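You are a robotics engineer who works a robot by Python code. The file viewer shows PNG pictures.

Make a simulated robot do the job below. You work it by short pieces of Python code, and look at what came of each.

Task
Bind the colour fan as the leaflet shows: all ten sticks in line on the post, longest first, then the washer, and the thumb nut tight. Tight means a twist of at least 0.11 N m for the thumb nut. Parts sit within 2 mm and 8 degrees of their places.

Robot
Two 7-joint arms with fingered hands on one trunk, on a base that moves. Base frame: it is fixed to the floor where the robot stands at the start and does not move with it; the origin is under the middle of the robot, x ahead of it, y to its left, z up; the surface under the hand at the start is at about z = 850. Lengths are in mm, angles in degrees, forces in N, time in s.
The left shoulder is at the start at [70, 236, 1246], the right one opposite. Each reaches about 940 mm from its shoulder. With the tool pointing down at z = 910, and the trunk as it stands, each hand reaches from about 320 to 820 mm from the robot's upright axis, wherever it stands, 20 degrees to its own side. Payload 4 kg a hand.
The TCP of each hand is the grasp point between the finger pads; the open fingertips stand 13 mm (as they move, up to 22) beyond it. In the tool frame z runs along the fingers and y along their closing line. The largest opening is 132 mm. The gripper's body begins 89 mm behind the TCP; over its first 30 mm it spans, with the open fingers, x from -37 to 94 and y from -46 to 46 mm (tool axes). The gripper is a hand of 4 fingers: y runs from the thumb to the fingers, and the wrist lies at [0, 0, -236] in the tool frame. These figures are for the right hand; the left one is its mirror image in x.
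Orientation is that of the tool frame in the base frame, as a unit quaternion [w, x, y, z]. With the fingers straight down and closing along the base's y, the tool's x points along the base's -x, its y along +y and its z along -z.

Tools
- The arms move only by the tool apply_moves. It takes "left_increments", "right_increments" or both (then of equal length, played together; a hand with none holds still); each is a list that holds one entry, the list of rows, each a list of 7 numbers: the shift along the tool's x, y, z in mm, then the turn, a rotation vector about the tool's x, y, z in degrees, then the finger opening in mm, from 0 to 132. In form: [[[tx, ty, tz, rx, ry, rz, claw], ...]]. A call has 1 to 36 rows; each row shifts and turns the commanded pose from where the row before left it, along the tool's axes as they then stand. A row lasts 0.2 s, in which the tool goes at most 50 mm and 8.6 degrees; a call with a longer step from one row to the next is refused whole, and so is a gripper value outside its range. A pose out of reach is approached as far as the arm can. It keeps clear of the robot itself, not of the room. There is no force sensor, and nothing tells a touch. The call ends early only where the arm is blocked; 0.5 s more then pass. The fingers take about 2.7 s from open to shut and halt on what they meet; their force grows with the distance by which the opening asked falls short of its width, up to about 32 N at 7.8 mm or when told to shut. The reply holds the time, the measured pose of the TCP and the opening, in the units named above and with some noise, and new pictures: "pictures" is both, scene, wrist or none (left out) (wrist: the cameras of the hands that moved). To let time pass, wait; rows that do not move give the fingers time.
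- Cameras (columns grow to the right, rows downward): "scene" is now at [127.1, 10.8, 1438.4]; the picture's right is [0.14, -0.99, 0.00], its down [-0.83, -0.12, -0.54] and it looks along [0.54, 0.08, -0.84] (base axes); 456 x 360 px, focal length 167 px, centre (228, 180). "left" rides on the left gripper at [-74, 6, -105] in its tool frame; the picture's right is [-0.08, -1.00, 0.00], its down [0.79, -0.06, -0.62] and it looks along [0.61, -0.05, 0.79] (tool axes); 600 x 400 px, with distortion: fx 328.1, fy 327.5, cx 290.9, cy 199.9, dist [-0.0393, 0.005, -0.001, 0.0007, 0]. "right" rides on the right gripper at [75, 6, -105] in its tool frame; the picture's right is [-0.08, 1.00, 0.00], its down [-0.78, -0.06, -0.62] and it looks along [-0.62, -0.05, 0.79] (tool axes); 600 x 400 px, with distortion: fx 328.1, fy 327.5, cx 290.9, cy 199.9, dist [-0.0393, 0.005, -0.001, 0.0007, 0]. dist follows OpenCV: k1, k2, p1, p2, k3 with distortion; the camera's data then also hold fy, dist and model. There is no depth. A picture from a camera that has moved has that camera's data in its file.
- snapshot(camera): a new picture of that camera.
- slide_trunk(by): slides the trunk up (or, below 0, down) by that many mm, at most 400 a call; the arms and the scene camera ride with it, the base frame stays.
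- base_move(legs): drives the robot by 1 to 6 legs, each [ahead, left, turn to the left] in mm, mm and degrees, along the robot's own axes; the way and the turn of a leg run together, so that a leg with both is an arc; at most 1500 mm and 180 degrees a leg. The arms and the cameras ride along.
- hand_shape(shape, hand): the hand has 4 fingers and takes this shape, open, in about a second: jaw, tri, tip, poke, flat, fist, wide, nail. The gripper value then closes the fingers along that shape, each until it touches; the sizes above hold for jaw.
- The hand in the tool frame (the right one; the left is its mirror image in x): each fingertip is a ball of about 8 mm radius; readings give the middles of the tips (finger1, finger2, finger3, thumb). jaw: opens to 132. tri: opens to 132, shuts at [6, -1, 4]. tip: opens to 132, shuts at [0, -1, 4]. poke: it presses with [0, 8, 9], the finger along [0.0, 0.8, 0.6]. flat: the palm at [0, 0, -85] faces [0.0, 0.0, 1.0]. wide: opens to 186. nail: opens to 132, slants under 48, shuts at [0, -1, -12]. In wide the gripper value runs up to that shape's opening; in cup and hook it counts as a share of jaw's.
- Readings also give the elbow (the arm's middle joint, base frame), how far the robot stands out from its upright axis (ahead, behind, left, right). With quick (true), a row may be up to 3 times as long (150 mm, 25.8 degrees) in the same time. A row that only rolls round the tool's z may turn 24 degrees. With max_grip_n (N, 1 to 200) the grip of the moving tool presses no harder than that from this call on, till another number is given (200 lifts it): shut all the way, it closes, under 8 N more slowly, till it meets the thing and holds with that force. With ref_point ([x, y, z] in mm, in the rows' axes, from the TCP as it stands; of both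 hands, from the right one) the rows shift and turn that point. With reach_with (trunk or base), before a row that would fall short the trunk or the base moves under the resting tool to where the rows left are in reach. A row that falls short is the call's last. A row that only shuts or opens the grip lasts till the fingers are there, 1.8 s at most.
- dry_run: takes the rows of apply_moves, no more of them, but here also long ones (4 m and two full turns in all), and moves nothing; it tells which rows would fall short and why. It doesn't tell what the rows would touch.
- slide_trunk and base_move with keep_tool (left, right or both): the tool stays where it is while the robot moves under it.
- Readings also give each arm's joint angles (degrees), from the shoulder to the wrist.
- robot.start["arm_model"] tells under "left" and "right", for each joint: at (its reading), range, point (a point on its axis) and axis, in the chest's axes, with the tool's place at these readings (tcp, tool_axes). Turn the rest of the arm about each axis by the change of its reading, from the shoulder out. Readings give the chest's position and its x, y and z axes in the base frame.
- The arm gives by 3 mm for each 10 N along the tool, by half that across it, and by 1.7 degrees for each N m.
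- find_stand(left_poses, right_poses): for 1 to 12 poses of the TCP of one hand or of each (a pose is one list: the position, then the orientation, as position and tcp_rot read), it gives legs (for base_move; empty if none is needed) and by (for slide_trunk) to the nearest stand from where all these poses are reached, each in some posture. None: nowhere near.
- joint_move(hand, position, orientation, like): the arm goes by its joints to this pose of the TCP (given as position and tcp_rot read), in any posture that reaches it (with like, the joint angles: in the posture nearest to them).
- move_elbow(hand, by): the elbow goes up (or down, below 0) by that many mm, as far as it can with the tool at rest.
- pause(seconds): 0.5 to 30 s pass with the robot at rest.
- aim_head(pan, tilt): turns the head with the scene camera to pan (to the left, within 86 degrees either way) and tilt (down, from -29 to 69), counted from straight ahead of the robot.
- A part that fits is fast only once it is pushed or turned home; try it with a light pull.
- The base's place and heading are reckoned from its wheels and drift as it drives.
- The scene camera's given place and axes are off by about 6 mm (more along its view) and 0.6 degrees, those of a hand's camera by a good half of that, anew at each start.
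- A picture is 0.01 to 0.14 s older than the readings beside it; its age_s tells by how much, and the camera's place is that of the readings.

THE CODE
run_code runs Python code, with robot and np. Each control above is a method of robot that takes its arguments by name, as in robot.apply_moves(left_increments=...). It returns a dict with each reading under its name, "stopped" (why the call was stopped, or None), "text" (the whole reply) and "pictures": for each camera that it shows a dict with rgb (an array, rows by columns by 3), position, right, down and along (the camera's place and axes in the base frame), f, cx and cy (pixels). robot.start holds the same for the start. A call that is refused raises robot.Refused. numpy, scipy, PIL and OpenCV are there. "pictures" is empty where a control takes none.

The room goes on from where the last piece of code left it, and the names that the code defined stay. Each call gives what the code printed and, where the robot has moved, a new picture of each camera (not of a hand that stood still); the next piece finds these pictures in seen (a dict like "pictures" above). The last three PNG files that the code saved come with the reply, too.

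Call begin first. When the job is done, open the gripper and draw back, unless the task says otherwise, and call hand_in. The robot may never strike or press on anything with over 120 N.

Request:
begin()

```text
The code runs in /workdir/runs/start0.
time_s: 0.0
left_position: [411.7, 257.6, 1173.9]
left_tcp_rot: [-0.001, 0.0, 1.0, 0.001]
left_gripper_width: 131.8
left_shape: jaw
left_fingertips: [[-22.8, 74.6, 4.6], [0.3, 73.9, 4.9], [22.4, 74.0, 4.6], [-0.3, -75.6, 3.1]]
left_joint angles: [-9.2, 146.4, 30.3, 123.9, -58.0, 49.3, -110.1]
left_elbow: [144.6, 415.0, 1538.0]
right_position: [541.5, -143.3, 1108.2]
right_tcp_rot: [-0.001, 0.0, 1.0, -0.001]
right_gripper_width: 131.7
right_shape: jaw
right_fingertips: [[22.7, 74.1, 4.9], [-0.1, 73.7, 5.4], [-23.1, 73.6, 4.6], [-0.5, -74.9, 4.0]]
right_joint angles: [125.2, 25.6, -110.6, 94.3, -83.7, 30.8, 64.7]
right_elbow: [342.0, -360.0, 1425.3]
trunk travel left (down, up): [-725.0, 215.0]
robot x, y, heading: [-2.4, -0.2, -0.1]
stands out: [594.0, 288.0, 495.0, 436.0]
chest position: [3.4, 0.8, 1244.6]
chest axes: [[1.0, 0.0, -0.0031], [0.0, 1.0, -0.0004], [0.0031, 0.0004, 1.0]]
head pan, tilt: [8.1, 56.8]
at 0 s; pictures: scene, right, left
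```

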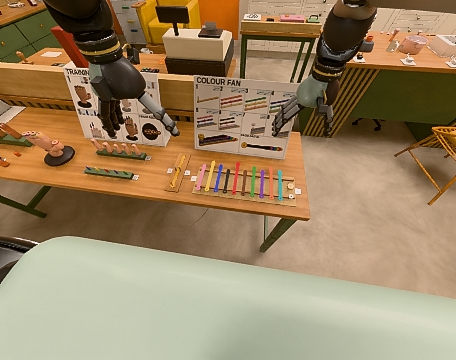

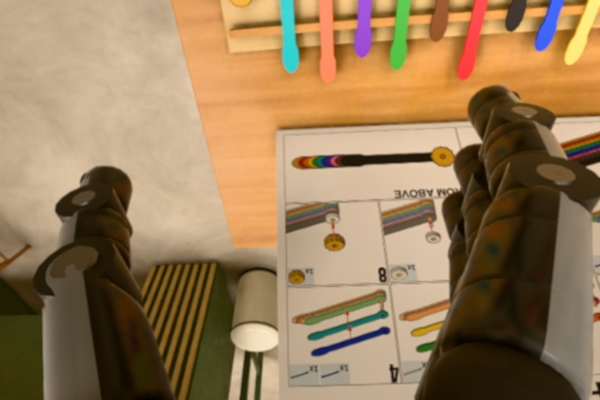

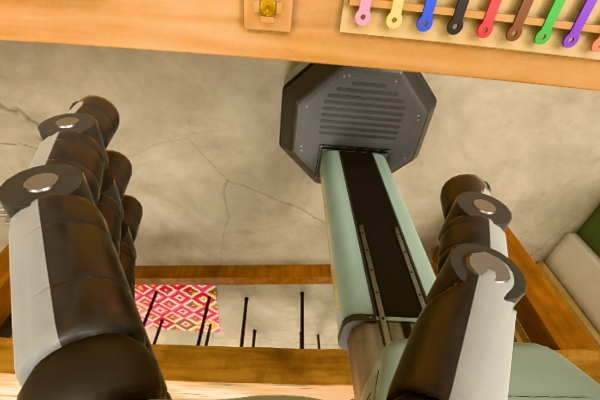

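```python
import numpy as np, cv2
from PIL import Image
s=robot.start
for k,v in s.items():
    if k not in('pictures','text'): print(k,v)
for k,p in s['pictures'].items():
    print(k,{a:b for a,b in p.items() if a!='rgb'})
im=s['pictures']['scene']['rgb']
Image.fromarray(im[60:230,150:330]).resize((1080,1020),Image.LANCZOS).save('a.png')
Image.fromarray(s['pictures']['right']['rgb']).rotate(180).resize((1200,800),Image.LANCZOS).save('b.png')
print([m for m in dir(robot) if not m.startswith('_')])
```

```text
stopped None
time_s 0.0
left_position [411.7, 257.6, 1173.9]
left_tcp_rot [-0.001, 0.0, 1.0, 0.001]
left_gripper_width 131.8
left_shape jaw
left_fingertips [[-22.8, 74.6, 4.6], [0.3, 73.9, 4.9], [22.4, 74.0, 4.6], [-0.3, -75.6, 3.1]]
left_joint angles [-9.2, 146.4, 30.3, 123.9, -58.0, 49.3, -110.1]
left_elbow [144.6, 415.0, 1538.0]
right_position [541.5, -143.3, 1108.2]
right_tcp_rot [-0.001, 0.0, 1.0, -0.001]
right_gripper_width 131.7
right_shape jaw
right_fingertips [[22.7, 74.1, 4.9], [-0.1, 73.7, 5.4], [-23.1, 73.6, 4.6], [-0.5, -74.9, 4.0]]
right_joint angles [125.2, 25.6, -110.6, 94.3, -83.7, 30.8, 64.7]
right_elbow [342.0, -360.0, 1425.3]
trunk travel left (down, up) [-725.0, 215.0]
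robot x, y, heading [-2.4, -0.2, -0.1]
stands out [594.0, 288.0, 495.0, 436.0]
chest position [3.4, 0.8, 1244.6]
chest axes [[1.0, 0.0, -0.0031], [0.0, 1.0, -0.0004], [0.0031, 0.0004, 1.0]]
head pan, tilt [8.1, 56.8]
arm_model {'left': {'at': [-9.17, 146.44, 30.35, 123.89, -57.99, 49.34, -110.1], 'range': [[-66.0, 170.0], [-23.0, 147.0], [-147.0, 147.0], [2.0, 144.0], [-84.0, 84.0], [-115.0, 115.0], [-172.0, 172.0]], 'point': [[66.1, 161.7, 0.6], [66.1, 235.0, 0.6], [79.7, 292.6, 86.4], [139.5, 413.7, 291.0], [346.6, 236.5, 219.0], [402.8, 257.0, 168.2], [403.1, 257.0, 113.2]], 'axis': [[0.0, -1.0, -0.0004], [0.9877, 0.0001, -0.1563], [-0.1303, -0.5524, -0.8233], [0.4244, 0.7194, -0.5498], [-0.6077, -0.2238, -0.7619], [-0.3441, 0.9389, -0.0013], [-0.0053, -0.0006, 1.0]], 'slides': [False, False, False, False, False, False, False], 'tcp': [404.1, 257.1, -68.1], 'tool_axes': [[-1.0, -0.0005, -0.0053], [-0.0005, 1.0, 0.0006], [0.0053, 0.0006, -1.0]]}, 'right': {'at': [125.18, 25.58, -110.64, 94.28, -83.7, 30.83, 64.66], 'range': [[-66.0, 170.0], [-23.0, 147.0], [-147.0, 147.0], [2.0, 144.0], [-84.0, 84.0], [-115.0, 115.0], [-172.0, 172.0]], 'point': [[66.1, -162.8, 0.4], [66.1, -236.0, 0.4], [142.8, -281.1, 54.8], [338.4, -359.6, 180.0], [496.4, -126.3, 170.4], [533.0, -143.6, 103.2], [533.3, -143.6, 48.2]], 'axis': [[0.0, -1.0, -0.0004], [0.5787, 0.0003, -0.8155], [0.7356, -0.4321, 0.5218], [-0.4174, 0.3176, 0.8514], [0.7733, -0.3679, 0.5164], [0.4286, 0.9035, 0.002], [0.0049, -0.0002, -1.0]], 'slides': [False, False, False, False, False, False, False], 'tcp': [534.2, -143.6, -133.2], 'tool_axes': [[-1.0, 0.0006, -0.0049], [0.0006, 1.0, -0.0001], [0.0049, -0.0002, -1.0]]}}
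scene {'position': array([ 127.1,   10.8, 1438.4]), 'right': array([ 0.1403, -0.9901,  0.    ]), 'down': array([-0.8305, -0.1177, -0.5445]), 'along': array([ 0.5391,  0.0764, -0.8387]), 'f': 167.1, 'cx': 228.0, 'cy': 180.0, 'age_s': 0.021}
right {'position': array([ 467.9, -136.2, 1213.4]), 'right': array([ 7.80e-02,  9.97e-01, -7.00e-04]), 'down': array([ 0.7857, -0.061 ,  0.6157]), 'along': array([ 0.6137, -0.0486, -0.788 ]), 'f': 328.1, 'cx': 290.9, 'cy': 199.9, 'fy': 327.5, 'dist': array([-0.0393,  0.005 , -0.001 ,  0.0007,  0.    ]), 'model': 'radial', 'age_s': 0.024}
left {'position': array([ 486.5,  264. , 1278.3]), 'right': array([ 7.76e-02, -9.97e-01, -6.00e-04]), 'down': array([-0.7844, -0.0614,  0.6173]), 'along': array([-0.6155, -0.0474, -0.7868]), 'f': 328.1, 'cx': 290.9, 'cy': 199.9, 'fy': 327.5, 'dist': array([-0.0393,  0.005 , -0.001 ,  0.0007,  0.    ]), 'model': 'radial', 'age_s': 0.037}
['Refused', 'start']
at 0 s; pictures: a.png, b.png
```

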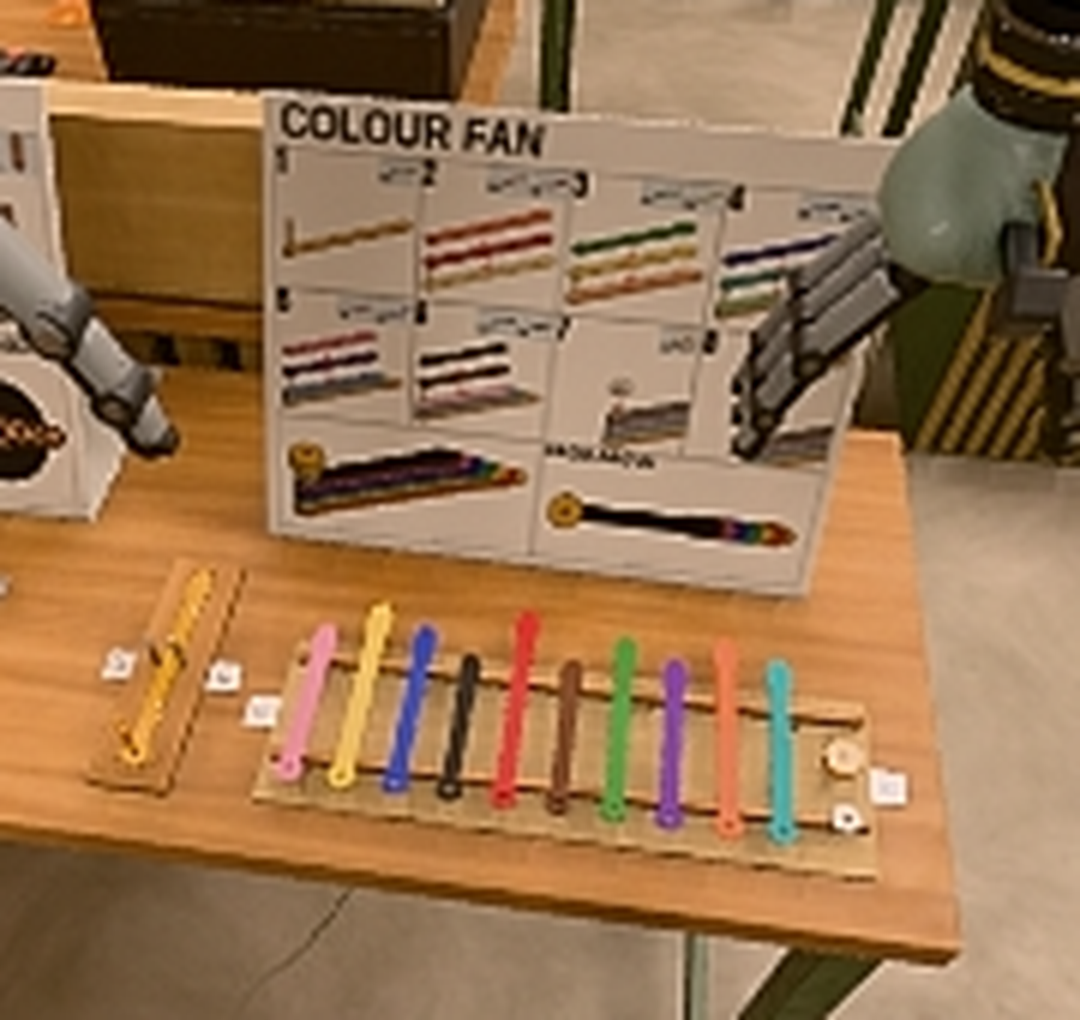

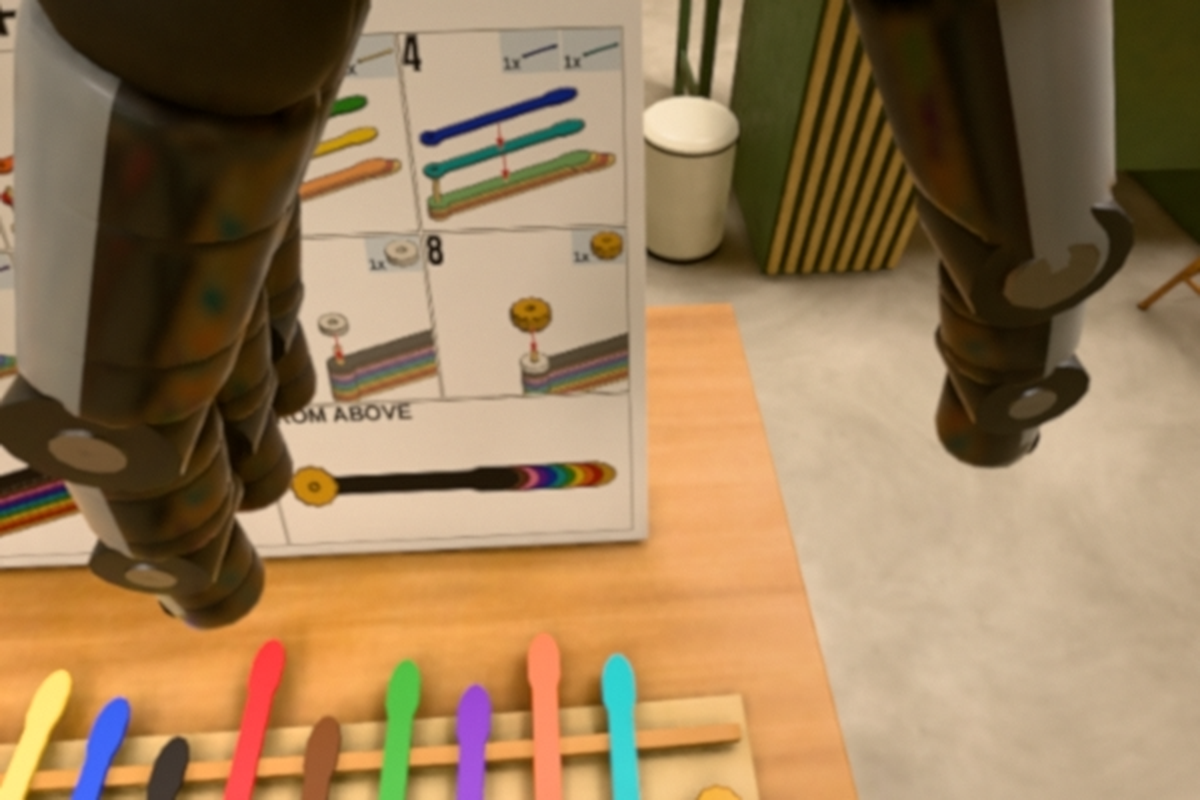

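```python
from scipy.spatial.transform import Rotation as Rot, Slerp
import time, json
ST={'r':robot.start}
def q2R(q): return Rot.from_quat([q[1],q[2],q[3],q[0]]).as_matrix()
def R2q(R):
    q=Rot.from_matrix(R).as_quat(); return [q[3],q[0],q[1],q[2]]
def ray(p,u,v):
    if 'dist' in p:
        K=np.array([[p['f'],0,p['cx']],[0,p['fy'],p['cy']],[0,0,1]])
        x,y=cv2.undistortPoints(np.array([[[u,v]]],float),K,np.array(p['dist'])).ravel()
    else:
        x,y=(u-p['cx'])/p['f'],(v-p['cy'])/p['f']
    d=np.array(p['along'])+x*np.array(p['right'])+y*np.array(p['down'])
    return np.array(p['position'],float),d/np.linalg.norm(d)
def onz(p,u,v,z):
    o,d=ray(p,u,v); return o+d*(z-o[2])/d[2]
def proj(p,X):
    X=np.atleast_2d(np.array(X,float))-p['position']
    c=np.stack([X@p['right'],X@p['down'],X@p['along']],1)
    K=np.array([[p['f'],0,p['cx']],[0,p.get('fy',p['f']),p['cy']],[0,0,1]])
    return cv2.projectPoints(c,np.zeros(3),np.zeros(3),K,np.array(p.get('dist',np.zeros(5))))[0].reshape(-1,2)
def tri(obs):
    A=np.zeros((3,3));b=np.zeros(3)
    for p,u,v in obs:
        o,d=ray(p,u,v);M=np.eye(3)-np.outer(d,d);A+=M;b+=M@o
    X=np.linalg.solve(A,b)
    return X,[np.round(proj(p,X)[0]-[u,v],1) for p,u,v in obs]
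np.set_printoptions(precision=2,suppress=True,linewidth=160)
p=robot.start['pictures']['scene']
for n,(u,v) in dict(post=(172,185),base_tip=(184,155),pink_h=(198,187.5),pink_t=(204,164),teal_h=(280,198),teal_t=(280,170),nut=(290.5,186),washer=(291,196),leafL=(195,149),leafR=(284,159),tableNR=(309,218),tableNL=(150,198)).items():
    print(n,onz(p,u,v,855))
```

```text
post [445.91 286.94 855.  ]
base_tip [609.71 284.09 855.  ]
pink_h [449.26 179.01 855.  ]
pink_t [570.99 181.3  855.  ]
teal_h [ 447.81 -148.09  855.  ]
teal_t [ 584.82 -151.8   855.  ]
nut [ 508.96 -191.87  855.  ]
washer [ 462.71 -191.01  855.  ]
leafL [653.38 243.13 855.  ]
leafR [ 650.07 -171.44  855.  ]
tableNR [ 380.61 -250.02  855.  ]
tableNL [376.85 352.7  855.  ]
at 0 s; pictures: none, as the robot has not moved
```

```python
R_DOWN=np.array([[-1.,0,0],[0,1,0],[0,0,-1]])
def Rz(a): return Rot.from_euler('z',a,degrees=True).as_matrix()
def Ry(a): return Rot.from_euler('y',a,degrees=True).as_matrix()
def Rx(a): return Rot.from_euler('x',a,degrees=True).as_matrix()
RL=Rz(180)@R_DOWN   # left hand, camera on robot side
RR=R_DOWN.copy()
CMD={h:[np.array(robot.start[h+'_position'],float),q2R(robot.start[h+'_tcp_rot']),132.] for h in('left','right')}
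def meas(h,r=None):
    r=r or ST['r']; return np.array(r[h+'_position'],float),q2R(r[h+'_tcp_rot'])
def rows_to(p0,R0,p1,R1,g,step=40,astep=8,n=None):
    rv=Rot.from_matrix(R0.T@R1).as_rotvec(degrees=True)
    d=np.array(p1,float)-p0
    if n is None: n=max(1,int(np.ceil(max(np.linalg.norm(d)/step,np.linalg.norm(rv)/astep)-1e-9)))
    rows=[];R=R0.copy();dR=Rot.from_rotvec(rv/n,degrees=True).as_matrix()
    for i in range(n):
        rows.append([*(R.T@d/n).tolist(),*(rv/n).tolist(),float(g)]);R=R@dR
    return rows
def report(h,r=None):
    r=r or ST['r'];p,R=meas(h,r)
    e=Rot.from_matrix(R@CMD[h][1].T).as_rotvec(degrees=True)
    print(h,'t',r['time_s'],'pos',p,'err',p-CMD[h][0],'aerr',e,'w',r[h+'_gripper_width'],'stop',r['stopped'])
def play(h,rows,pics='none',**kw):
    r=None
    for i in range(0,len(rows),36):
        ch=rows[i:i+36]
        r=robot.apply_moves(**{h+'_increments':[ch]},pictures=pics if i+36>=len(rows) else 'none',**kw)
        ST['r']=r
        p,R,g=CMD[h]
        for w in ch:
            p=p+R@np.array(w[:3]);R=R@Rot.from_rotvec(w[3:6],degrees=True).as_matrix();g=w[6]
        CMD[h]=[p,R,g]
        if r['stopped']:
            print('STOPPED',r['stopped']);print(r['text'])
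            CMD[h][0],CMD[h][1]=meas(h,r)
            raise RuntimeError('stopped')
    return r
def go(h,p=None,R=None,g=None,step=40,astep=8,pics='none',hold=0,quiet=False,**kw):
    p0,R0,g0=CMD[h]
    p=p0 if p is None else np.array(p,float);R=R0 if R is None else R;g=g0 if g is None else g
    rows=rows_to(p0,R0,p,R,g,step,astep)+[[0,0,0,0,0,0,float(g)]]*hold
    r=play(h,rows,pics,**kw)
    if not quiet: report(h)
    return r
def snap(c):
    r=robot.snapshot(camera=c); ST['s']=r
    return r['pictures'][c]
def save(p,name='a.png',box=None,sc=2):
    im=p['rgb'] if isinstance(p,dict) else p
    if box is not None:
        x0,y0,x1,y1=[int(v) for v in box]; im=im[max(y0,0):y1,max(x0,0):x1]
    Image.fromarray(im).resize((int(im.shape[1]*sc),int(im.shape[0]*sc)),Image.BICUBIC).save(name)
go('left',[411,257,1150],Rz(90)@R_DOWN)
go('left',[420,280,1060],RL)
print(ST['r']['text'])
pl=snap('left');save(np.ascontiguousarray(pl['rgb'][::-1,::-1]),'a.png')
print(ST['s']['text'])
```

```text
left t 3.0 pos [ 409.8  257.1 1149.5] err [-1.2  0.1 -0.5] aerr [0.16 0.16 0.  ] w 131.8 stop None
left t 6.5 pos [ 417.8  280.2 1060.4] err [-2.2  0.2  0.4] aerr [ 0.   -0.11  0.11] w 131.8 stop None
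time_s: 6.5
left_position: [417.8, 280.2, 1060.4]
left_tcp_rot: [0.0, 1.0, 0.001, 0.001]
left_gripper_width: 131.8
left_shape: jaw
left_fingertips: [[-22.8, 74.6, 4.6], [0.3, 73.9, 4.9], [22.4, 74.0, 4.6], [-0.3, -75.6, 3.1]]
left_joint angles: [-30.8, 130.9, 41.5, 128.6, -69.0, 27.7, 68.9]
left_elbow: [217.4, 484.8, 1440.8]
right_position: [541.6, -143.0, 1108.4]
right_tcp_rot: [-0.001, 0.0, 1.0, -0.001]
right_gripper_width: 131.7
right_shape: jaw
right_fingertips: [[22.7, 74.1, 4.9], [-0.1, 73.7, 5.4], [-23.1, 73.6, 4.6], [-0.5, -74.9, 4.0]]
right_joint angles: [125.3, 25.5, -110.6, 94.2, -83.8, 31.0, 64.6]
right_elbow: [346.2, -356.8, 1422.9]
left joints allow a turn about the tool's z of: [240.0, -100.0]
trunk travel left (down, up): [-725.0, 215.0]
robot x, y, heading: [-2.4, -0.2, -0.1]
stands out: [594.0, 288.0, 566.0, 435.0]
chest position: [4.1, 1.0, 1244.6]
chest axes: [[1.0, 0.0, -0.0033], [0.0, 1.0, -0.0006], [0.0033, 0.0006, 1.0]]
head pan, tilt: [8.1, 56.8]
taken
at 6 s; pictures: scene, left, a.png
```

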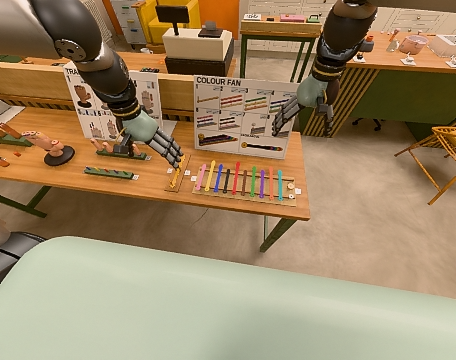

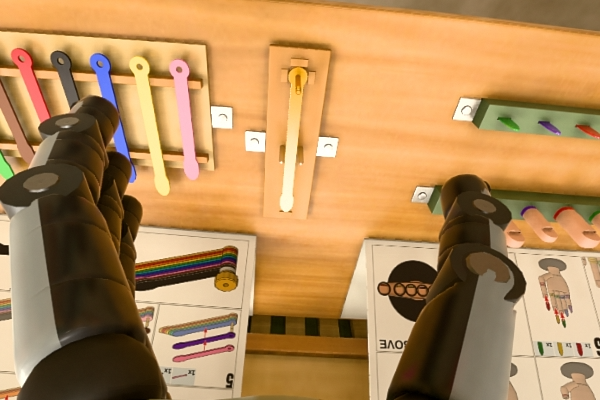

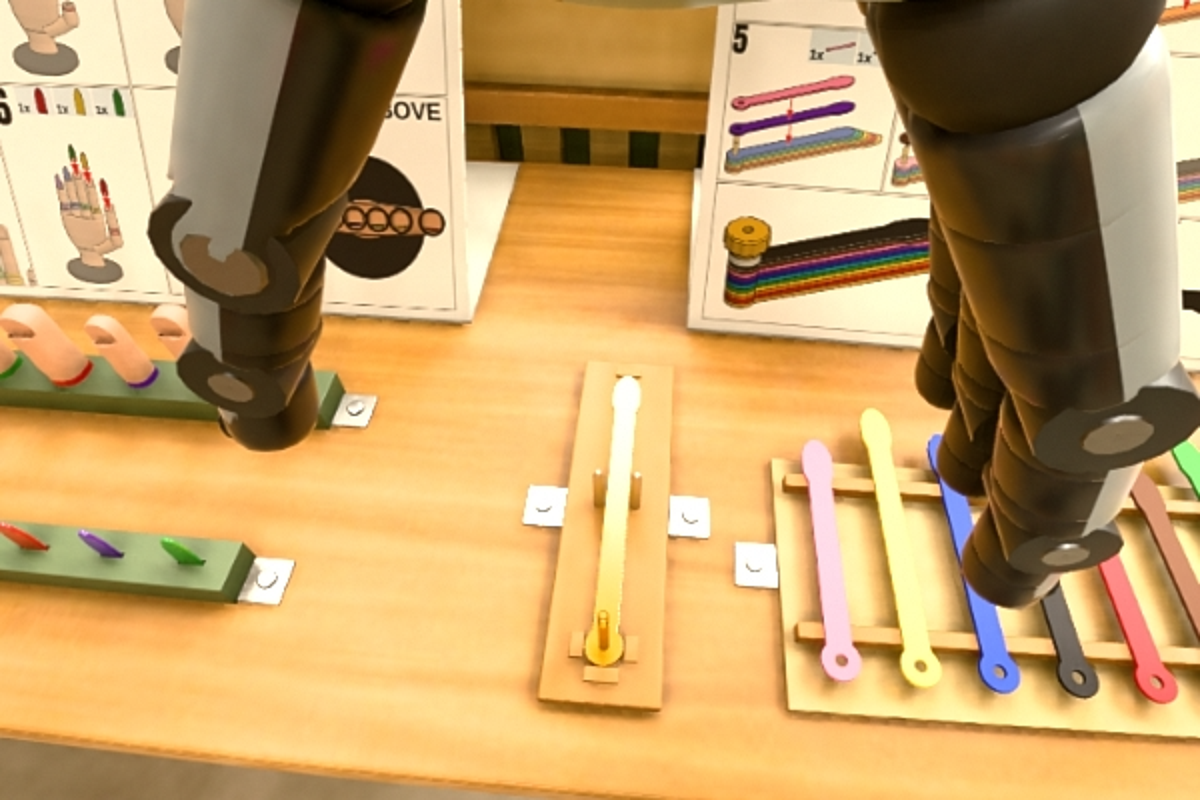

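```python
go('right',[480,-330,1130])
def flip(p): return np.ascontiguousarray(p['rgb'][::-1,::-1])
def fsave(p,name,box=None,sc=2): save(flip(p),name,box,sc)
go('left',[500,140,1080],Ry(-12)@RL)
p1=snap('left');fsave(p1,'a.png')
go('left',[500,30,1080],Ry(-12)@RL)
p2=snap('left');fsave(p2,'b.png')
go('left',[500,-80,1080],Ry(-12)@RL)
p3=snap('left');fsave(p3,'c.png')
print(ST['r']['left_joint angles'])
```

```text
right t 8.6 pos [ 477.3 -330.4 1134.4] err [-2.7 -0.4  4.4] aerr [ 0.11 -0.   -0.  ] w 131.7 stop None
left t 10.6 pos [ 499.2  141.2 1081.4] err [-0.8  1.2  1.4] aerr [-0.35  0.18  0.08] w 131.9 stop None
left t 11.4 pos [ 497.1  127.8 1081.6] err [-2.9 97.8  1.6] aerr [-0.35  0.07  0.08] w 131.9 stop None
left t 12.1 pos [ 497.9  126.8 1083. ] err [ -2.1 206.8   3. ] aerr [-0.43 -0.29 -0.28] w 131.9 stop None
[-60.4, 146.7, 80.7, 117.6, -83.1, 13.0, 83.8]
at 12 s; pictures: scene, right, left, a.png, b.png, c.png
```

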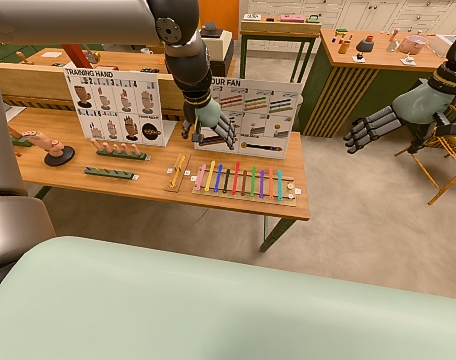

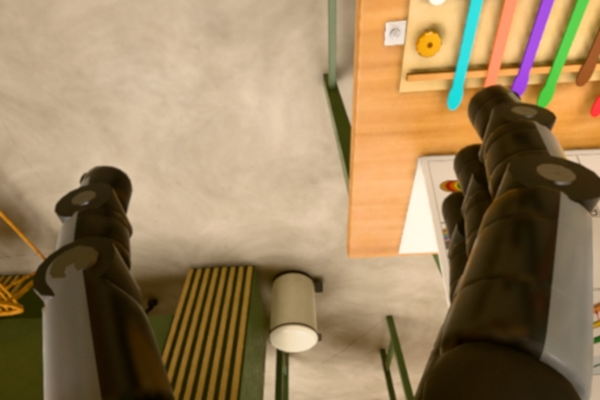

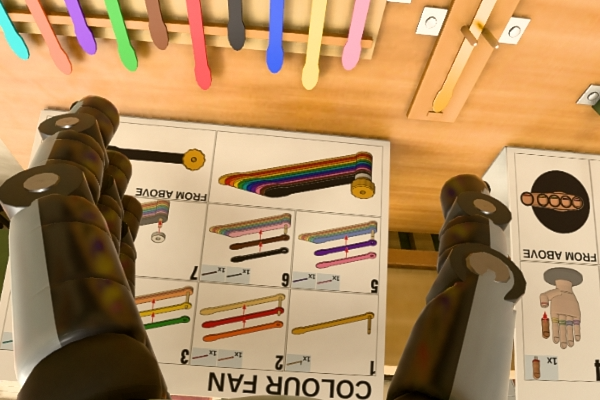

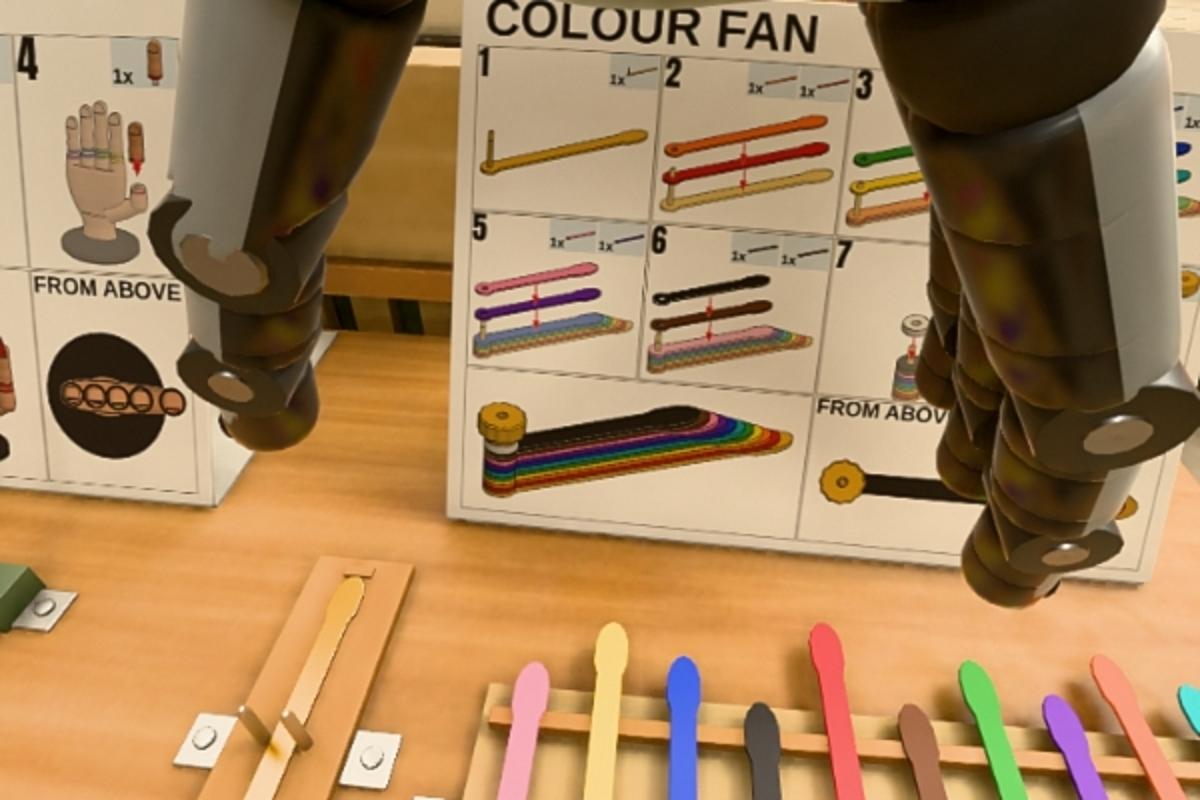

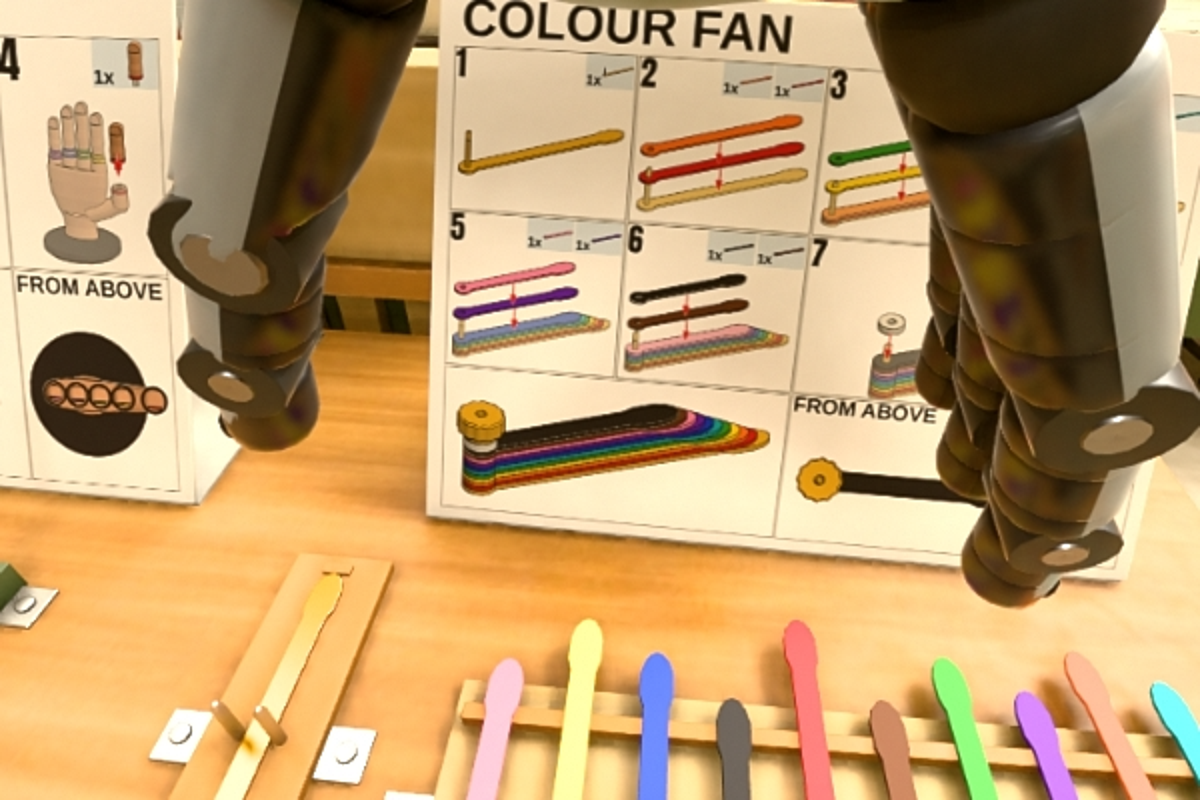

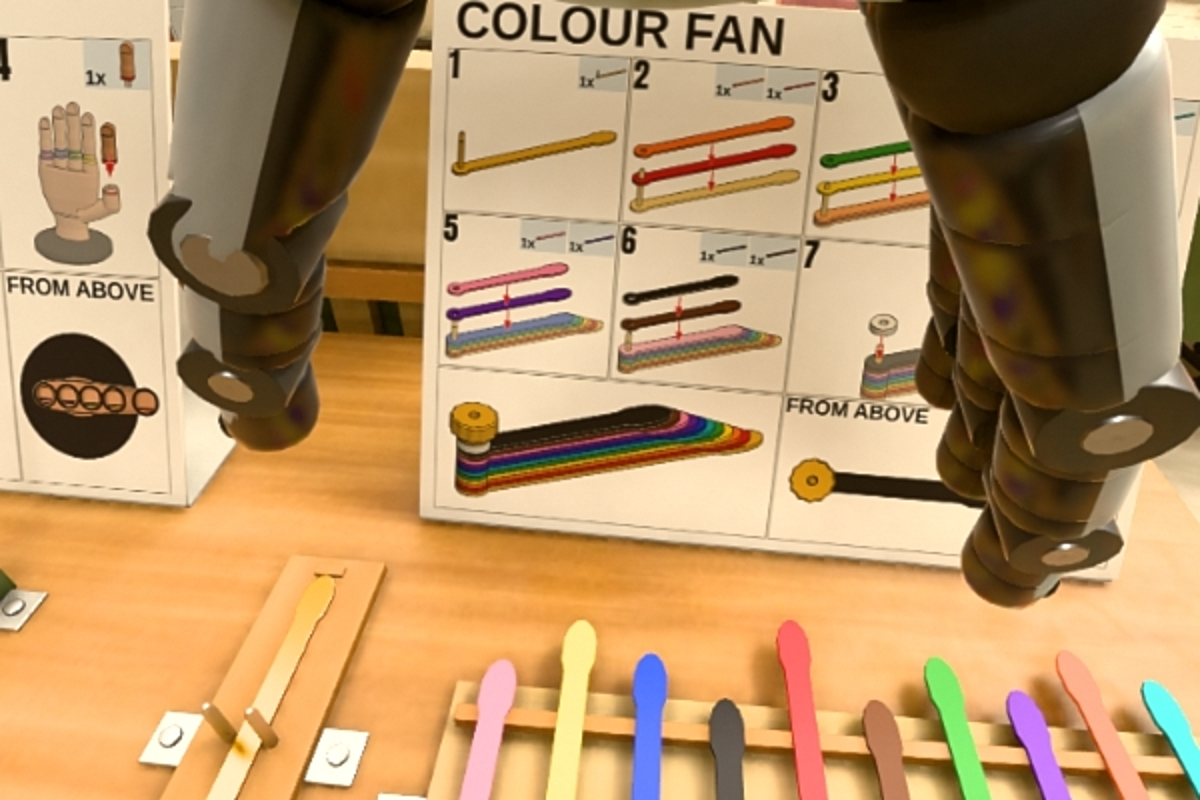

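```python
print(ST['r']['text'])
print([k for k in ST['r']])
CMD['left'][0],CMD['left'][1]=meas('left')
AM=robot.start['arm_model']
def fk(h,q):
    m=AM[h];T=np.eye(4)
    for i in range(7):
        a=np.array(m['axis'][i]);a=a/np.linalg.norm(a);pt=np.array(m['point'][i])
        R=Rot.from_rotvec(a*np.radians(q[i]-m['at'][i])).as_matrix()
        Ti=np.eye(4);Ti[:3,:3]=R;Ti[:3,3]=pt-R@pt
        T=T@Ti
        if i==2: el=(T@np.r_[m['point'][3],1])[:3]
    return (T@np.r_[m['tcp'],1])[:3],T[:3,:3]@np.array(m['tool_axes']).T,el
r=ST['r'];C=np.array(r['chest axes']).T;c0=np.array(r['chest position'])
p,R,el=fk('left',r['left_joint angles']);print(c0+C@p,C@R,c0+C@el,meas('left'))
d=robot.dry_run(left_increments=[rows_to(*CMD['left'][:2],[490,-190,900],RL,132)]);print(d['text'])
d=robot.find_stand(left_poses=[[490,-190,870,*R2q(RL)],[490,287,870,*R2q(RL)],[490,-190,950,*R2q(RL)],[490,287,950,*R2q(RL)]]);print(d['text'])
```

```text
time_s: 12.1
left_position: [497.9, 126.8, 1083.0]
left_tcp_rot: [0.004, 0.994, -0.002, 0.107]
left_gripper_width: 131.9
left_shape: jaw
left_fingertips: [[-22.8, 74.6, 4.6], [0.3, 73.9, 4.9], [22.4, 74.0, 4.6], [-0.3, -75.6, 3.1]]
left_joint angles: [-60.4, 146.7, 80.7, 117.6, -83.1, 13.0, 83.8]
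left_elbow: [338.8, 400.6, 1396.4]
left hand out of reach, approached as far as the arm can: row 1 (row 1: joint 2, 5 at its end (1 is at the shoulder); short by 35.0 mm and 0.0 degrees)
right_position: [476.7, -330.2, 1132.7]
right_tcp_rot: [-0.001, 0.0, 1.0, 0.0]
right_gripper_width: 131.7
right_shape: jaw
right_fingertips: [[22.7, 74.1, 4.9], [-0.1, 73.7, 5.4], [-23.1, 73.6, 4.6], [-0.5, -74.9, 4.0]]
right_joint angles: [149.2, 46.9, -135.9, 108.7, -81.3, 35.2, 48.7]
right_elbow: [217.9, -471.0, 1451.4]
left joints allow a turn about the tool's z of: [250.0, -80.0]
trunk travel left (down, up): [-725.0, 215.0]
robot x, y, heading: [-2.4, -0.2, -0.1]
stands out: [532.0, 288.0, 469.0, 560.0]
chest position: [3.5, -0.4, 1245.1]
chest axes: [[1.0, 0.0, -0.003], [0.0, 1.0, 0.0004], [0.003, -0.0004, 1.0]]
head pan, tilt: [8.1, 56.8]
['stopped', 'text', 'time_s', 'left_position', 'left_tcp_rot', 'left_gripper_width', 'left_shape', 'left_fingertips', 'left_joint angles', 'left_elbow', 'left hand out of reach, approached as far as the arm can', 'right_position', 'right_tcp_rot', 'right_gripper_width', 'right_shape', 'right_fingertips', 'right_joint angles', 'right_elbow', "left joints allow a turn about the tool's z of", 'trunk travel left (down, up)', 'robot x, y, heading', 'stands out', 'chest position', 'chest axes', 'head pan, tilt', 'pictures']
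[ 493.56  126.05 1082.27] [[ 0.98 -0.    0.21]
 [-0.   -1.   -0.01]
 [ 0.21  0.01 -0.98]] [ 339.32  399.31 1393.13] (array([ 497.9,  126.8, 1083. ]), array([[ 0.98, -0.  ,  0.21],
       [-0.  , -1.  , -0.01],
       [ 0.21,  0.01, -0.98]]))
left hand would fall short: row 1, 2, 3, 4, 5, 6, 7, 8, 9, 10 (row 1: joint 2, 5 at its end (1 is at the shoulder); short by 35.0 mm and 1.0 degrees; another posture of the arm reaches the last pose; with reach_with the robot looks for a place from which the rows are in reach)
left fingertips at the last pose, as now bent (base frame): [[468.0, -266.0, 893.0], [491.0, -266.0, 893.0], [514.0, -266.0, 893.0], [491.0, -116.0, 894.0]]
legs: [[75.0, 0.0, 0.0]]
by: 0.0
at 12 s; pictures: scene
```

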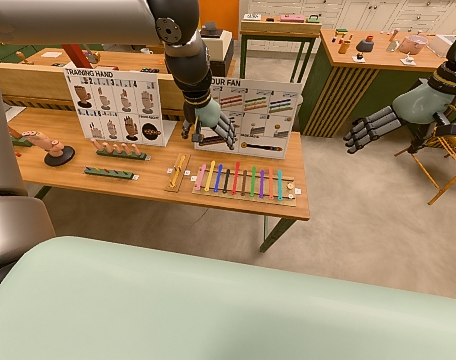

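```python
from scipy.optimize import least_squares
def ik(h,p,R,q0,w=0.02):
    rg=np.array(AM[h]['range']);mid=rg.mean(1);hw=(rg[:,1]-rg[:,0])/2
    def f(q):
        pp,RRr,el=fk(h,q)
        return np.r_[(pp-p)*1,Rot.from_matrix(RRr@R.T).as_rotvec()*300,w*20*((q-mid)/hw)**3]
    s=least_squares(f,np.clip(q0,rg[:,0]+.1,rg[:,1]-.1),bounds=(rg[:,0],rg[:,1]),max_nfev=60)
    q=s.x;return q,np.linalg.norm(s.fun[:6]),np.min(np.minimum(q-rg[:,0],rg[:,1]-q))
rng=np.random.default_rng(0)
t0=time.time()
for P in([490,-190,870],[490,50,870],[490,287,870]):
    sols=[]
    rg=np.array(AM['left']['range'])
    for k in range(14):
        q,e,m=ik('left',np.array(P)-[3.5,0,1245],RL,rng.uniform(rg[:,0],rg[:,1]),w=0.2)
        if e<2 and not any(np.abs(q-s).max()<10 for s in sols):
            sols.append(q);print(P,np.round(q),round(e,1),round(m),fk('left',q)[2]+[3.5,0,1245])
print(time.time()-t0)
```

```text
[490, 50, 870] [ 103.   14. -119.  100.  -63.    8.   85.] 0.0 21 [ 408.09  292.5  1307.19]
[490, 287, 870] [-61. 140.  35. 110. -50.  10.  63.] 0.1 5 [ 326.3   442.87 1357.59]
[490, 287, 870] [ 103.   50. -120.  108.  -68.    2.   56.] 0.0 16 [ 312.79  481.61 1286.98]
[490, 287, 870] [120. -21. 147. 111.  40.  12.  99.] 0.1 0 [ 369.19  126.07 1387.23]
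6.950560092926025
at 12 s; pictures: none, as the robot has not moved
```

```python
t0=time.time()
for bx,by,bz in[(0,0,0),(0,-100,0),(0,-150,0),(50,-100,0),(50,-150,0),(0,-150,80),(50,-150,80),(50,-150,-80)]:
    out=[]
    for P in([490,-191,870],[490,-191,960],[490,50,870],[490,287,870],[446,287,890],[490,287,980]):
        q,e,m=ik('left',np.array(P)-[3.5+bx,by,1245+bz],RL,[103,14,-119,100,-63,8,85],w=0.2)
        out.append((round(e,1),round(m)))
        if P[1]==287 and P[2]==890: qq=q
    print(bx,by,bz,out,np.round(qq))
print(time.time()-t0)
```

```text
0 0 0 [(np.float64(3.8), 0), (np.float64(1.9), 0), (np.float64(0.0), 21), (np.float64(0.0), 16), (np.float64(0.0), 14), (np.float64(0.0), 12)] [ 108.   54. -122.  118.  -70.    1.   61.]
0 -100 0 [(np.float64(0.1), 15), (np.float64(0.1), 16), (np.float64(0.0), 20), (np.float64(0.0), 13), (np.float64(0.1), 9), (np.float64(0.1), 7)] [ 107.   68. -120.  112.  -75.    1.   43.]
0 -150 0 [(np.float64(0.0), 21), (np.float64(0.0), 22), (np.float64(0.0), 18), (np.float64(0.1), 11), (np.float64(0.1), 7), (np.float64(0.1), 5)] [ 106.   73. -118.  107.  -77.    1.   33.]
50 -100 0 [(np.float64(0.1), 16), (np.float64(0.1), 18), (np.float64(0.0), 20), (np.float64(0.1), 10), (np.float64(0.1), 6), (np.float64(0.1), 3)] [ 106.   75. -117.  122.  -78.   -3.   45.]
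50 -150 0 [(np.float64(0.0), 22), (np.float64(0.0), 23), (np.float64(0.0), 18), (np.float64(0.1), 9), (np.float64(0.1), 3), (np.float64(0.1), 0)] [ 101.   81. -110.  116.  -81.   -3.   35.]
0 -150 80 [(np.float64(0.1), 20), (np.float64(0.0), 21), (np.float64(0.0), 20), (np.float64(0.0), 17), (np.float64(0.1), 15), (np.float64(0.1), 9)] [  85.   71. -107.  101.  -69.   -5.   29.]
50 -150 80 [(np.float64(0.1), 20), (np.float64(0.0), 22), (np.float64(0.0), 19), (np.float64(0.0), 16), (np.float64(0.1), 13), (np.float64(0.1), 6)] [  78.   78. -100.  110.  -71.   -9.   31.]
50 -150 -80 [(np.float64(0.0), 23), (np.float64(0.0), 23), (np.float64(0.0), 17), (np.float64(0.1), 2), (np.float64(0.3), 0), (np.float64(0.5), 0)] [ 144.   77. -144.  119.  -84.    9.   38.]
5.698889493942261
at 12 s; pictures: none, as the robot has not moved
```

```python
def sync(h,R=None):
    p,Rm=meas(h);CMD[h][0]=p;CMD[h][1]=Rm if R is None else R
_play0=play
def play(h,rows,pics='none',**kw):
    r=None
    for i in range(0,len(rows),36):
        ch=rows[i:i+36]
        r=robot.apply_moves(**{h+'_increments':[ch]},pictures=pics if i+36>=len(rows) else 'none',**kw)
        ST['r']=r
        p,R,g=CMD[h]
        for w in ch:
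            p=p+R@np.array(w[:3]);R=R@Rot.from_rotvec(w[3:6],degrees=True).as_matrix();g=w[6]
        CMD[h]=[p,R,g]
        if r['stopped'] or 'out of reach' in r['text'] or 'short' in r['text']:
            print('STOPPED',r['stopped']);print(r['text'])
            CMD[h][0],CMD[h][1]=meas(h,r)
            raise RuntimeError('stopped')
    return r
go('left',[440,250,1120],RL)
ST['r']=robot.slide_trunk(by=100);sync('left');sync('right')
ST['r']=robot.base_move(legs=[[0,-120,0]]);sync('left');sync('right')
print(ST['r']['text'])
```

```text
left t 13.4 pos [ 439.1  248.4 1118. ] err [-0.9 -1.6 -2. ] aerr [-0.46 -0.11  0.23] w 131.9 stop None
time_s: 17.0
left_position: [439.6, 125.0, 1218.7]
left_tcp_rot: [0.001, 1.0, 0.001, 0.0]
left_gripper_width: 131.9
left_shape: jaw
left_fingertips: [[-22.8, 74.6, 4.6], [0.3, 73.9, 4.9], [22.4, 74.0, 4.6], [-0.3, -75.6, 3.1]]
left_joint angles: [-35.0, 134.8, 55.0, 121.2, -77.6, 34.6, 68.4]
left_elbow: [236.3, 341.8, 1551.8]
right_position: [476.4, -452.8, 1233.0]
right_tcp_rot: [-0.001, 0.002, 1.0, 0.0]
right_gripper_width: 131.7
right_shape: jaw
right_fingertips: [[22.7, 74.1, 4.9], [-0.1, 73.7, 5.4], [-23.1, 73.6, 4.6], [-0.5, -74.9, 4.0]]
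right_joint angles: [149.4, 46.8, -136.3, 108.6, -81.1, 35.4, 48.6]
right_elbow: [217.3, -598.8, 1553.5]
trunk travel left (down, up): [-825.0, 115.0]
robot x, y, heading: [-1.7, -118.8, -0.4]
stands out: [533.0, 288.0, 541.0, 561.0]
chest position: [1.6, -122.1, 1345.4]
chest axes: [[1.0, -0.0022, -0.003], [0.0022, 1.0, 0.0016], [0.003, -0.0016, 1.0]]
head pan, tilt: [8.1, 56.8]
at 17 s; pictures: scene, right, left
```

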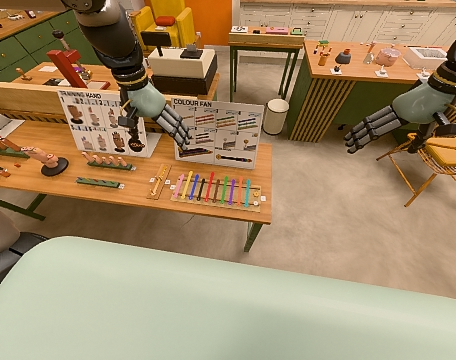

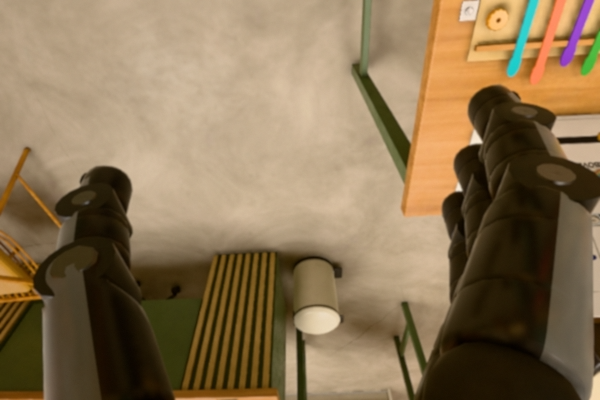

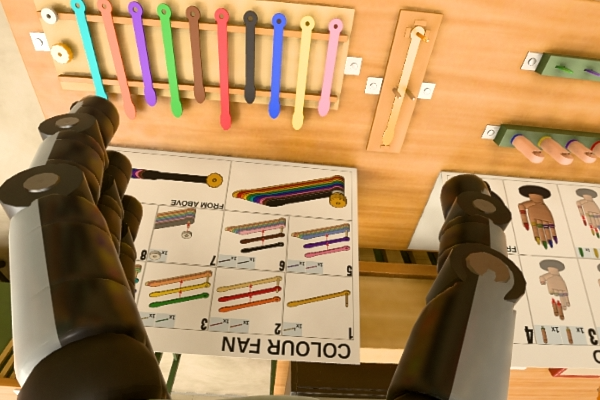

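```python
c0=np.array(ST['r']['chest position'])
P=np.array([470,100,1200.])
q,e,m=ik('left',P-c0,RL,[103,14,-119,100,-63,8,85],w=0.2);print(q,e,m)
ST['r']=robot.joint_move(hand='left',position=P.tolist(),orientation=R2q(RL),like=q.tolist())
print(ST['r']['text']);CMD['left'][0]=P;CMD['left'][1]=RL.copy();report('left')
ST['r']=robot.hand_shape(shape='tip',hand='left');print(ST['r']['left_fingertips'],ST['r']['left_gripper_width'])
```

```text
[ 140.71   37.9  -127.65  114.86  -71.47   33.53   69.31] 0.04614299408847142 12.532402195253454
Traceback (most recent call last):
  File "code9", line 5, in <module>
    ST['r']=robot.joint_move(hand='left',position=P.tolist(),orientation=R2q(RL),like=q.tolist())
            ~~~~~~~~~~~~~~~~^^^^^^^^^^^^^^^^^^^^^^^^^^^^^^^^^^^^^^^^^^^^^^^^^^^^^^^^^^^^^^^^^^^^^
Refused: it found no way there; nothing moved
at 17 s; pictures: scene
```

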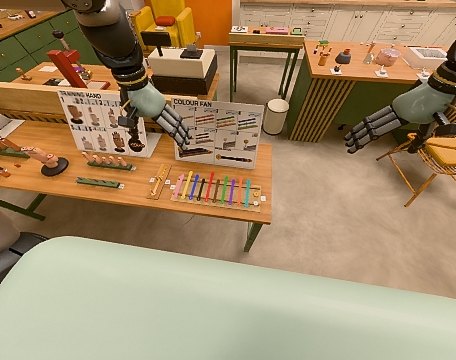

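```python
qn=np.array(ST['r']['left_joint angles'])
for P in ([400,350,1200],[380,400,1150],[350,450,1150],[400,450,1150],[350,500,1150]):
    P=np.array(P,float)
    qa,ea,ma=ik('left',P-c0,RL,qn,w=0.2)
    qb,eb,mb=ik('left',P-c0,RL,[120,60,-125,110,-70,20,60],w=0.2)
    pts=np.array([fk('left',qa+(qb-qa)*t)[0]+c0 for t in np.linspace(0,1,21)])
    print(P,np.round(qa),round(ea,1),np.round(qb),round(eb,1),'dev',np.linalg.norm(pts-P,axis=1).max().round(),pts.min(0),pts.max(0))
P=np.array([470,100,1200.])
pts=np.array([fk('left',qn+(q-qn)*t)[0]+c0 for t in np.linspace(0,1,11)]);print(pts)
```

```text
[ 400.  350. 1200.] [ -3. 132.  -2. 114. -65.  36.  33.] 0.0 [ 154.   62. -147.  109.  -84.   24.   35.] 63.6 dev 160.0 [ 348.54  236.2  1080.42] [ 446.11  395.06 1199.97]
[ 380.  400. 1150.] [ -1. 128. -13. 113. -61.  30.  26.] 0.0 [ 146.   71. -147.  102.  -84.   16.   23.] 78.1 dev 152.0 [ 331.    312.29 1022.03] [ 442.85  434.93 1149.98]
[ 350.  450. 1150.] [  5. 129. -24. 110. -61.  31.  17.] 0.0 [ 142.   74. -147.   90.  -84.   14.   10.] 112.3 dev 171.0 [305.06 380.19 996.13] [ 441.21  478.71 1149.98]
[ 400.  450. 1150.] [ -7. 129. -13. 102. -60.  33.  18.] 0.0 [ 143.   71. -147.   88.  -84.   16.   10.] 71.6 dev 162.0 [322.42 383.67 998.47] [ 458.05  502.61 1149.98]
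[ 350.  500. 1150.] [  2. 129. -27. 100. -59.  34.  10.] 0.0 [ 140.   75. -147.   76.  -84.   14.   -4.] 111.4 dev 180.0 [286.36 454.38 975.31] [ 437.54  538.58 1149.98]
[[ 433.87  125.61 1220.8 ]
 [ 431.61  211.42 1241.8 ]
 [ 417.27  261.75 1237.47]
 [ 410.33  269.91 1214.55]
 [ 417.3   238.8  1189.43]
 [ 431.12  180.29 1174.88]
 [ 440.53  112.65 1172.02]
 [ 441.33   56.42 1173.05]
 [ 440.54   29.62 1172.09]
 [ 449.42   43.55 1175.06]
 [ 470.01   99.97 1199.98]]
at 17 s; pictures: none, as the robot has not moved
```

```python
done=False
for P in ([460,150,1100],[460,200,1080],[450,100,1080],[450,250,1050],[450,150,1040]):
    P=np.array(P,float)
    qb,eb,mb=ik('left',P-c0,RL,[120,50,-125,110,-70,20,60],w=0.2)
    pts=np.array([fk('left',qn+(qb-qn)*t)[0]+c0 for t in np.linspace(0,1,21)])
    print(P,np.round(qb),round(eb,1),round(mb),pts.min(0),pts.max(0))
    try:
        ST['r']=robot.joint_move(hand='left',position=P.tolist(),orientation=R2q(RL),like=qb.tolist());done=True;break
    except robot.Refused as e: print(e)
if done:
    print(ST['r']['text']);CMD['left'][0]=P;CMD['left'][1]=RL.copy();report('left')
```

```text
[ 460.  150. 1100.] [ 128.   49. -127.  119.  -72.   18.   65.] 0.0 12 [ 402.92   92.35 1086.03] [ 460.03  293.87 1234.46]
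time_s: 24.2
left_position: [460.3, 149.3, 1100.1]
left_tcp_rot: [0.001, 1.0, 0.0, -0.002]
left_gripper_width: 131.9
left_shape: jaw
left_fingertips: [[-22.8, 74.6, 4.6], [0.3, 73.9, 4.9], [22.4, 74.0, 4.6], [-0.3, -75.6, 3.1]]
left_joint angles: [126.0, 50.3, -123.5, 120.0, -74.9, 16.9, 65.4]
left_elbow: [273.6, 365.7, 1472.6]
right_position: [477.0, -450.8, 1232.6]
right_tcp_rot: [-0.002, 0.001, 1.0, -0.001]
right_gripper_width: 131.7
right_shape: jaw
right_fingertips: [[22.7, 74.1, 4.9], [-0.1, 73.7, 5.4], [-23.1, 73.6, 4.6], [-0.5, -74.9, 4.0]]
right_joint angles: [149.4, 46.7, -136.2, 108.6, -81.2, 35.4, 48.6]
right_elbow: [217.5, -593.2, 1550.5]
trunk travel left (down, up): [-825.0, 115.0]
robot x, y, heading: [-1.7, -118.4, -0.4]
stands out: [533.0, 288.0, 565.0, 558.0]
chest position: [4.3, -120.3, 1345.1]
chest axes: [[1.0, -0.0018, -0.0032], [0.0018, 1.0, 0.0001], [0.0032, -0.0001, 1.0]]
head pan, tilt: [8.1, 56.8]
left t 24.2 pos [ 460.3  149.3 1100.1] err [ 0.3 -0.7  0.1] aerr [-0.11  0.23  0.  ] w 131.9 stop None
at 24 s; pictures: scene, left
```

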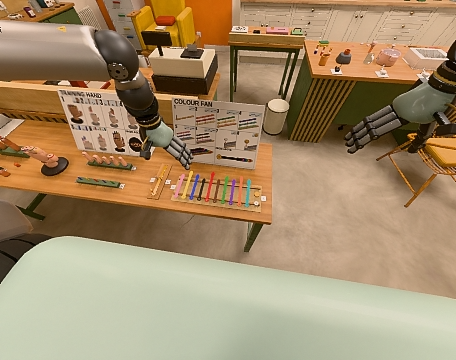

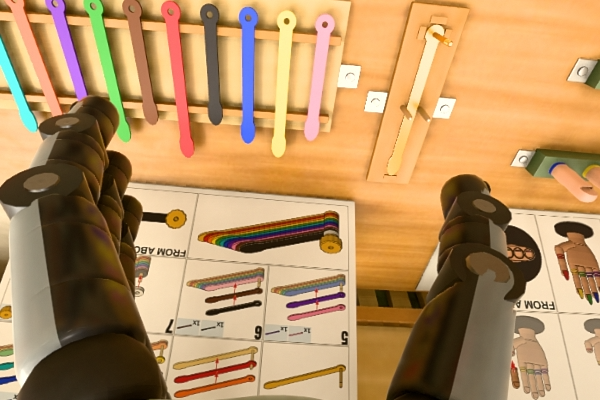

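```python
ims=[]
for sh in('nail','tip'):
    ST['r']=robot.hand_shape(shape=sh,hand='left');CMD['left'][2]=132;print(sh,ST['r']['left_fingertips'],ST['r']['left_gripper_width'])
    for g in(40,24,12,0):
        go('left',g=g,quiet=True,hold=1);print(g,ST['r']['left_fingertips'],ST['r']['left_gripper_width'])
        if g in(24,0): ims.append(flip(snap('left')))
    go('left',g=40,quiet=True)
Image.fromarray(np.vstack([np.hstack(ims[:2]),np.hstack(ims[2:])])).save('a.png')
report('left')
```

```text
nail [[-22.4, 101.5, -10.1], [0.3, 73.9, 4.9], [23.5, 99.6, -10.1], [-0.3, -75.6, 3.1]] 131.9
40 [[-23.1, 101.7, -12.7], [-0.7, 26.9, -10.5], [22.6, 101.6, -11.7], [0.1, -29.1, -12.7]] 39.6
24 [[-23.0, 103.3, -12.7], [0.3, 19.2, -10.8], [23.1, 102.9, -12.0], [0.1, -22.2, -13.2]] 24.3
12 [[-23.1, 102.0, -12.5], [0.2, 13.0, -11.6], [23.1, 102.0, -11.2], [-0.1, -16.3, -12.6]] 10.7
0 [[-23.5, 96.8, -7.2], [0.3, 3.9, -12.3], [22.5, 95.0, -5.2], [0.2, -6.1, -13.1]] 0.0
tip [[-22.4, 102.5, -11.6], [0.1, 73.8, 5.5], [22.7, 99.1, -9.9], [0.2, -73.5, 5.1]] 131.4
40 [[-22.7, 100.8, -10.7], [-0.8, 27.8, 5.0], [23.1, 101.5, -10.9], [-0.3, -29.3, 3.8]] 40.4
24 [[-23.1, 100.6, -9.6], [0.9, 20.2, 4.7], [23.2, 103.0, -13.3], [0.1, -22.2, 3.6]] 23.7
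12 [[-23.0, 100.2, -8.7], [-0.2, 12.4, 5.1], [23.2, 103.0, -13.3], [0.0, -14.8, 2.6]] 12.4
0 [[-23.1, 98.0, -9.1], [0.1, 4.5, 4.8], [23.8, 98.9, -8.5], [-0.3, -6.1, 3.1]] 0.1
left t 42.3 pos [ 460.3  149.3 1100.1] err [ 0.3 -0.7  0.1] aerr [-0.11  0.23  0.  ] w 39.4 stop None
at 42 s; pictures: scene, left, a.png
```

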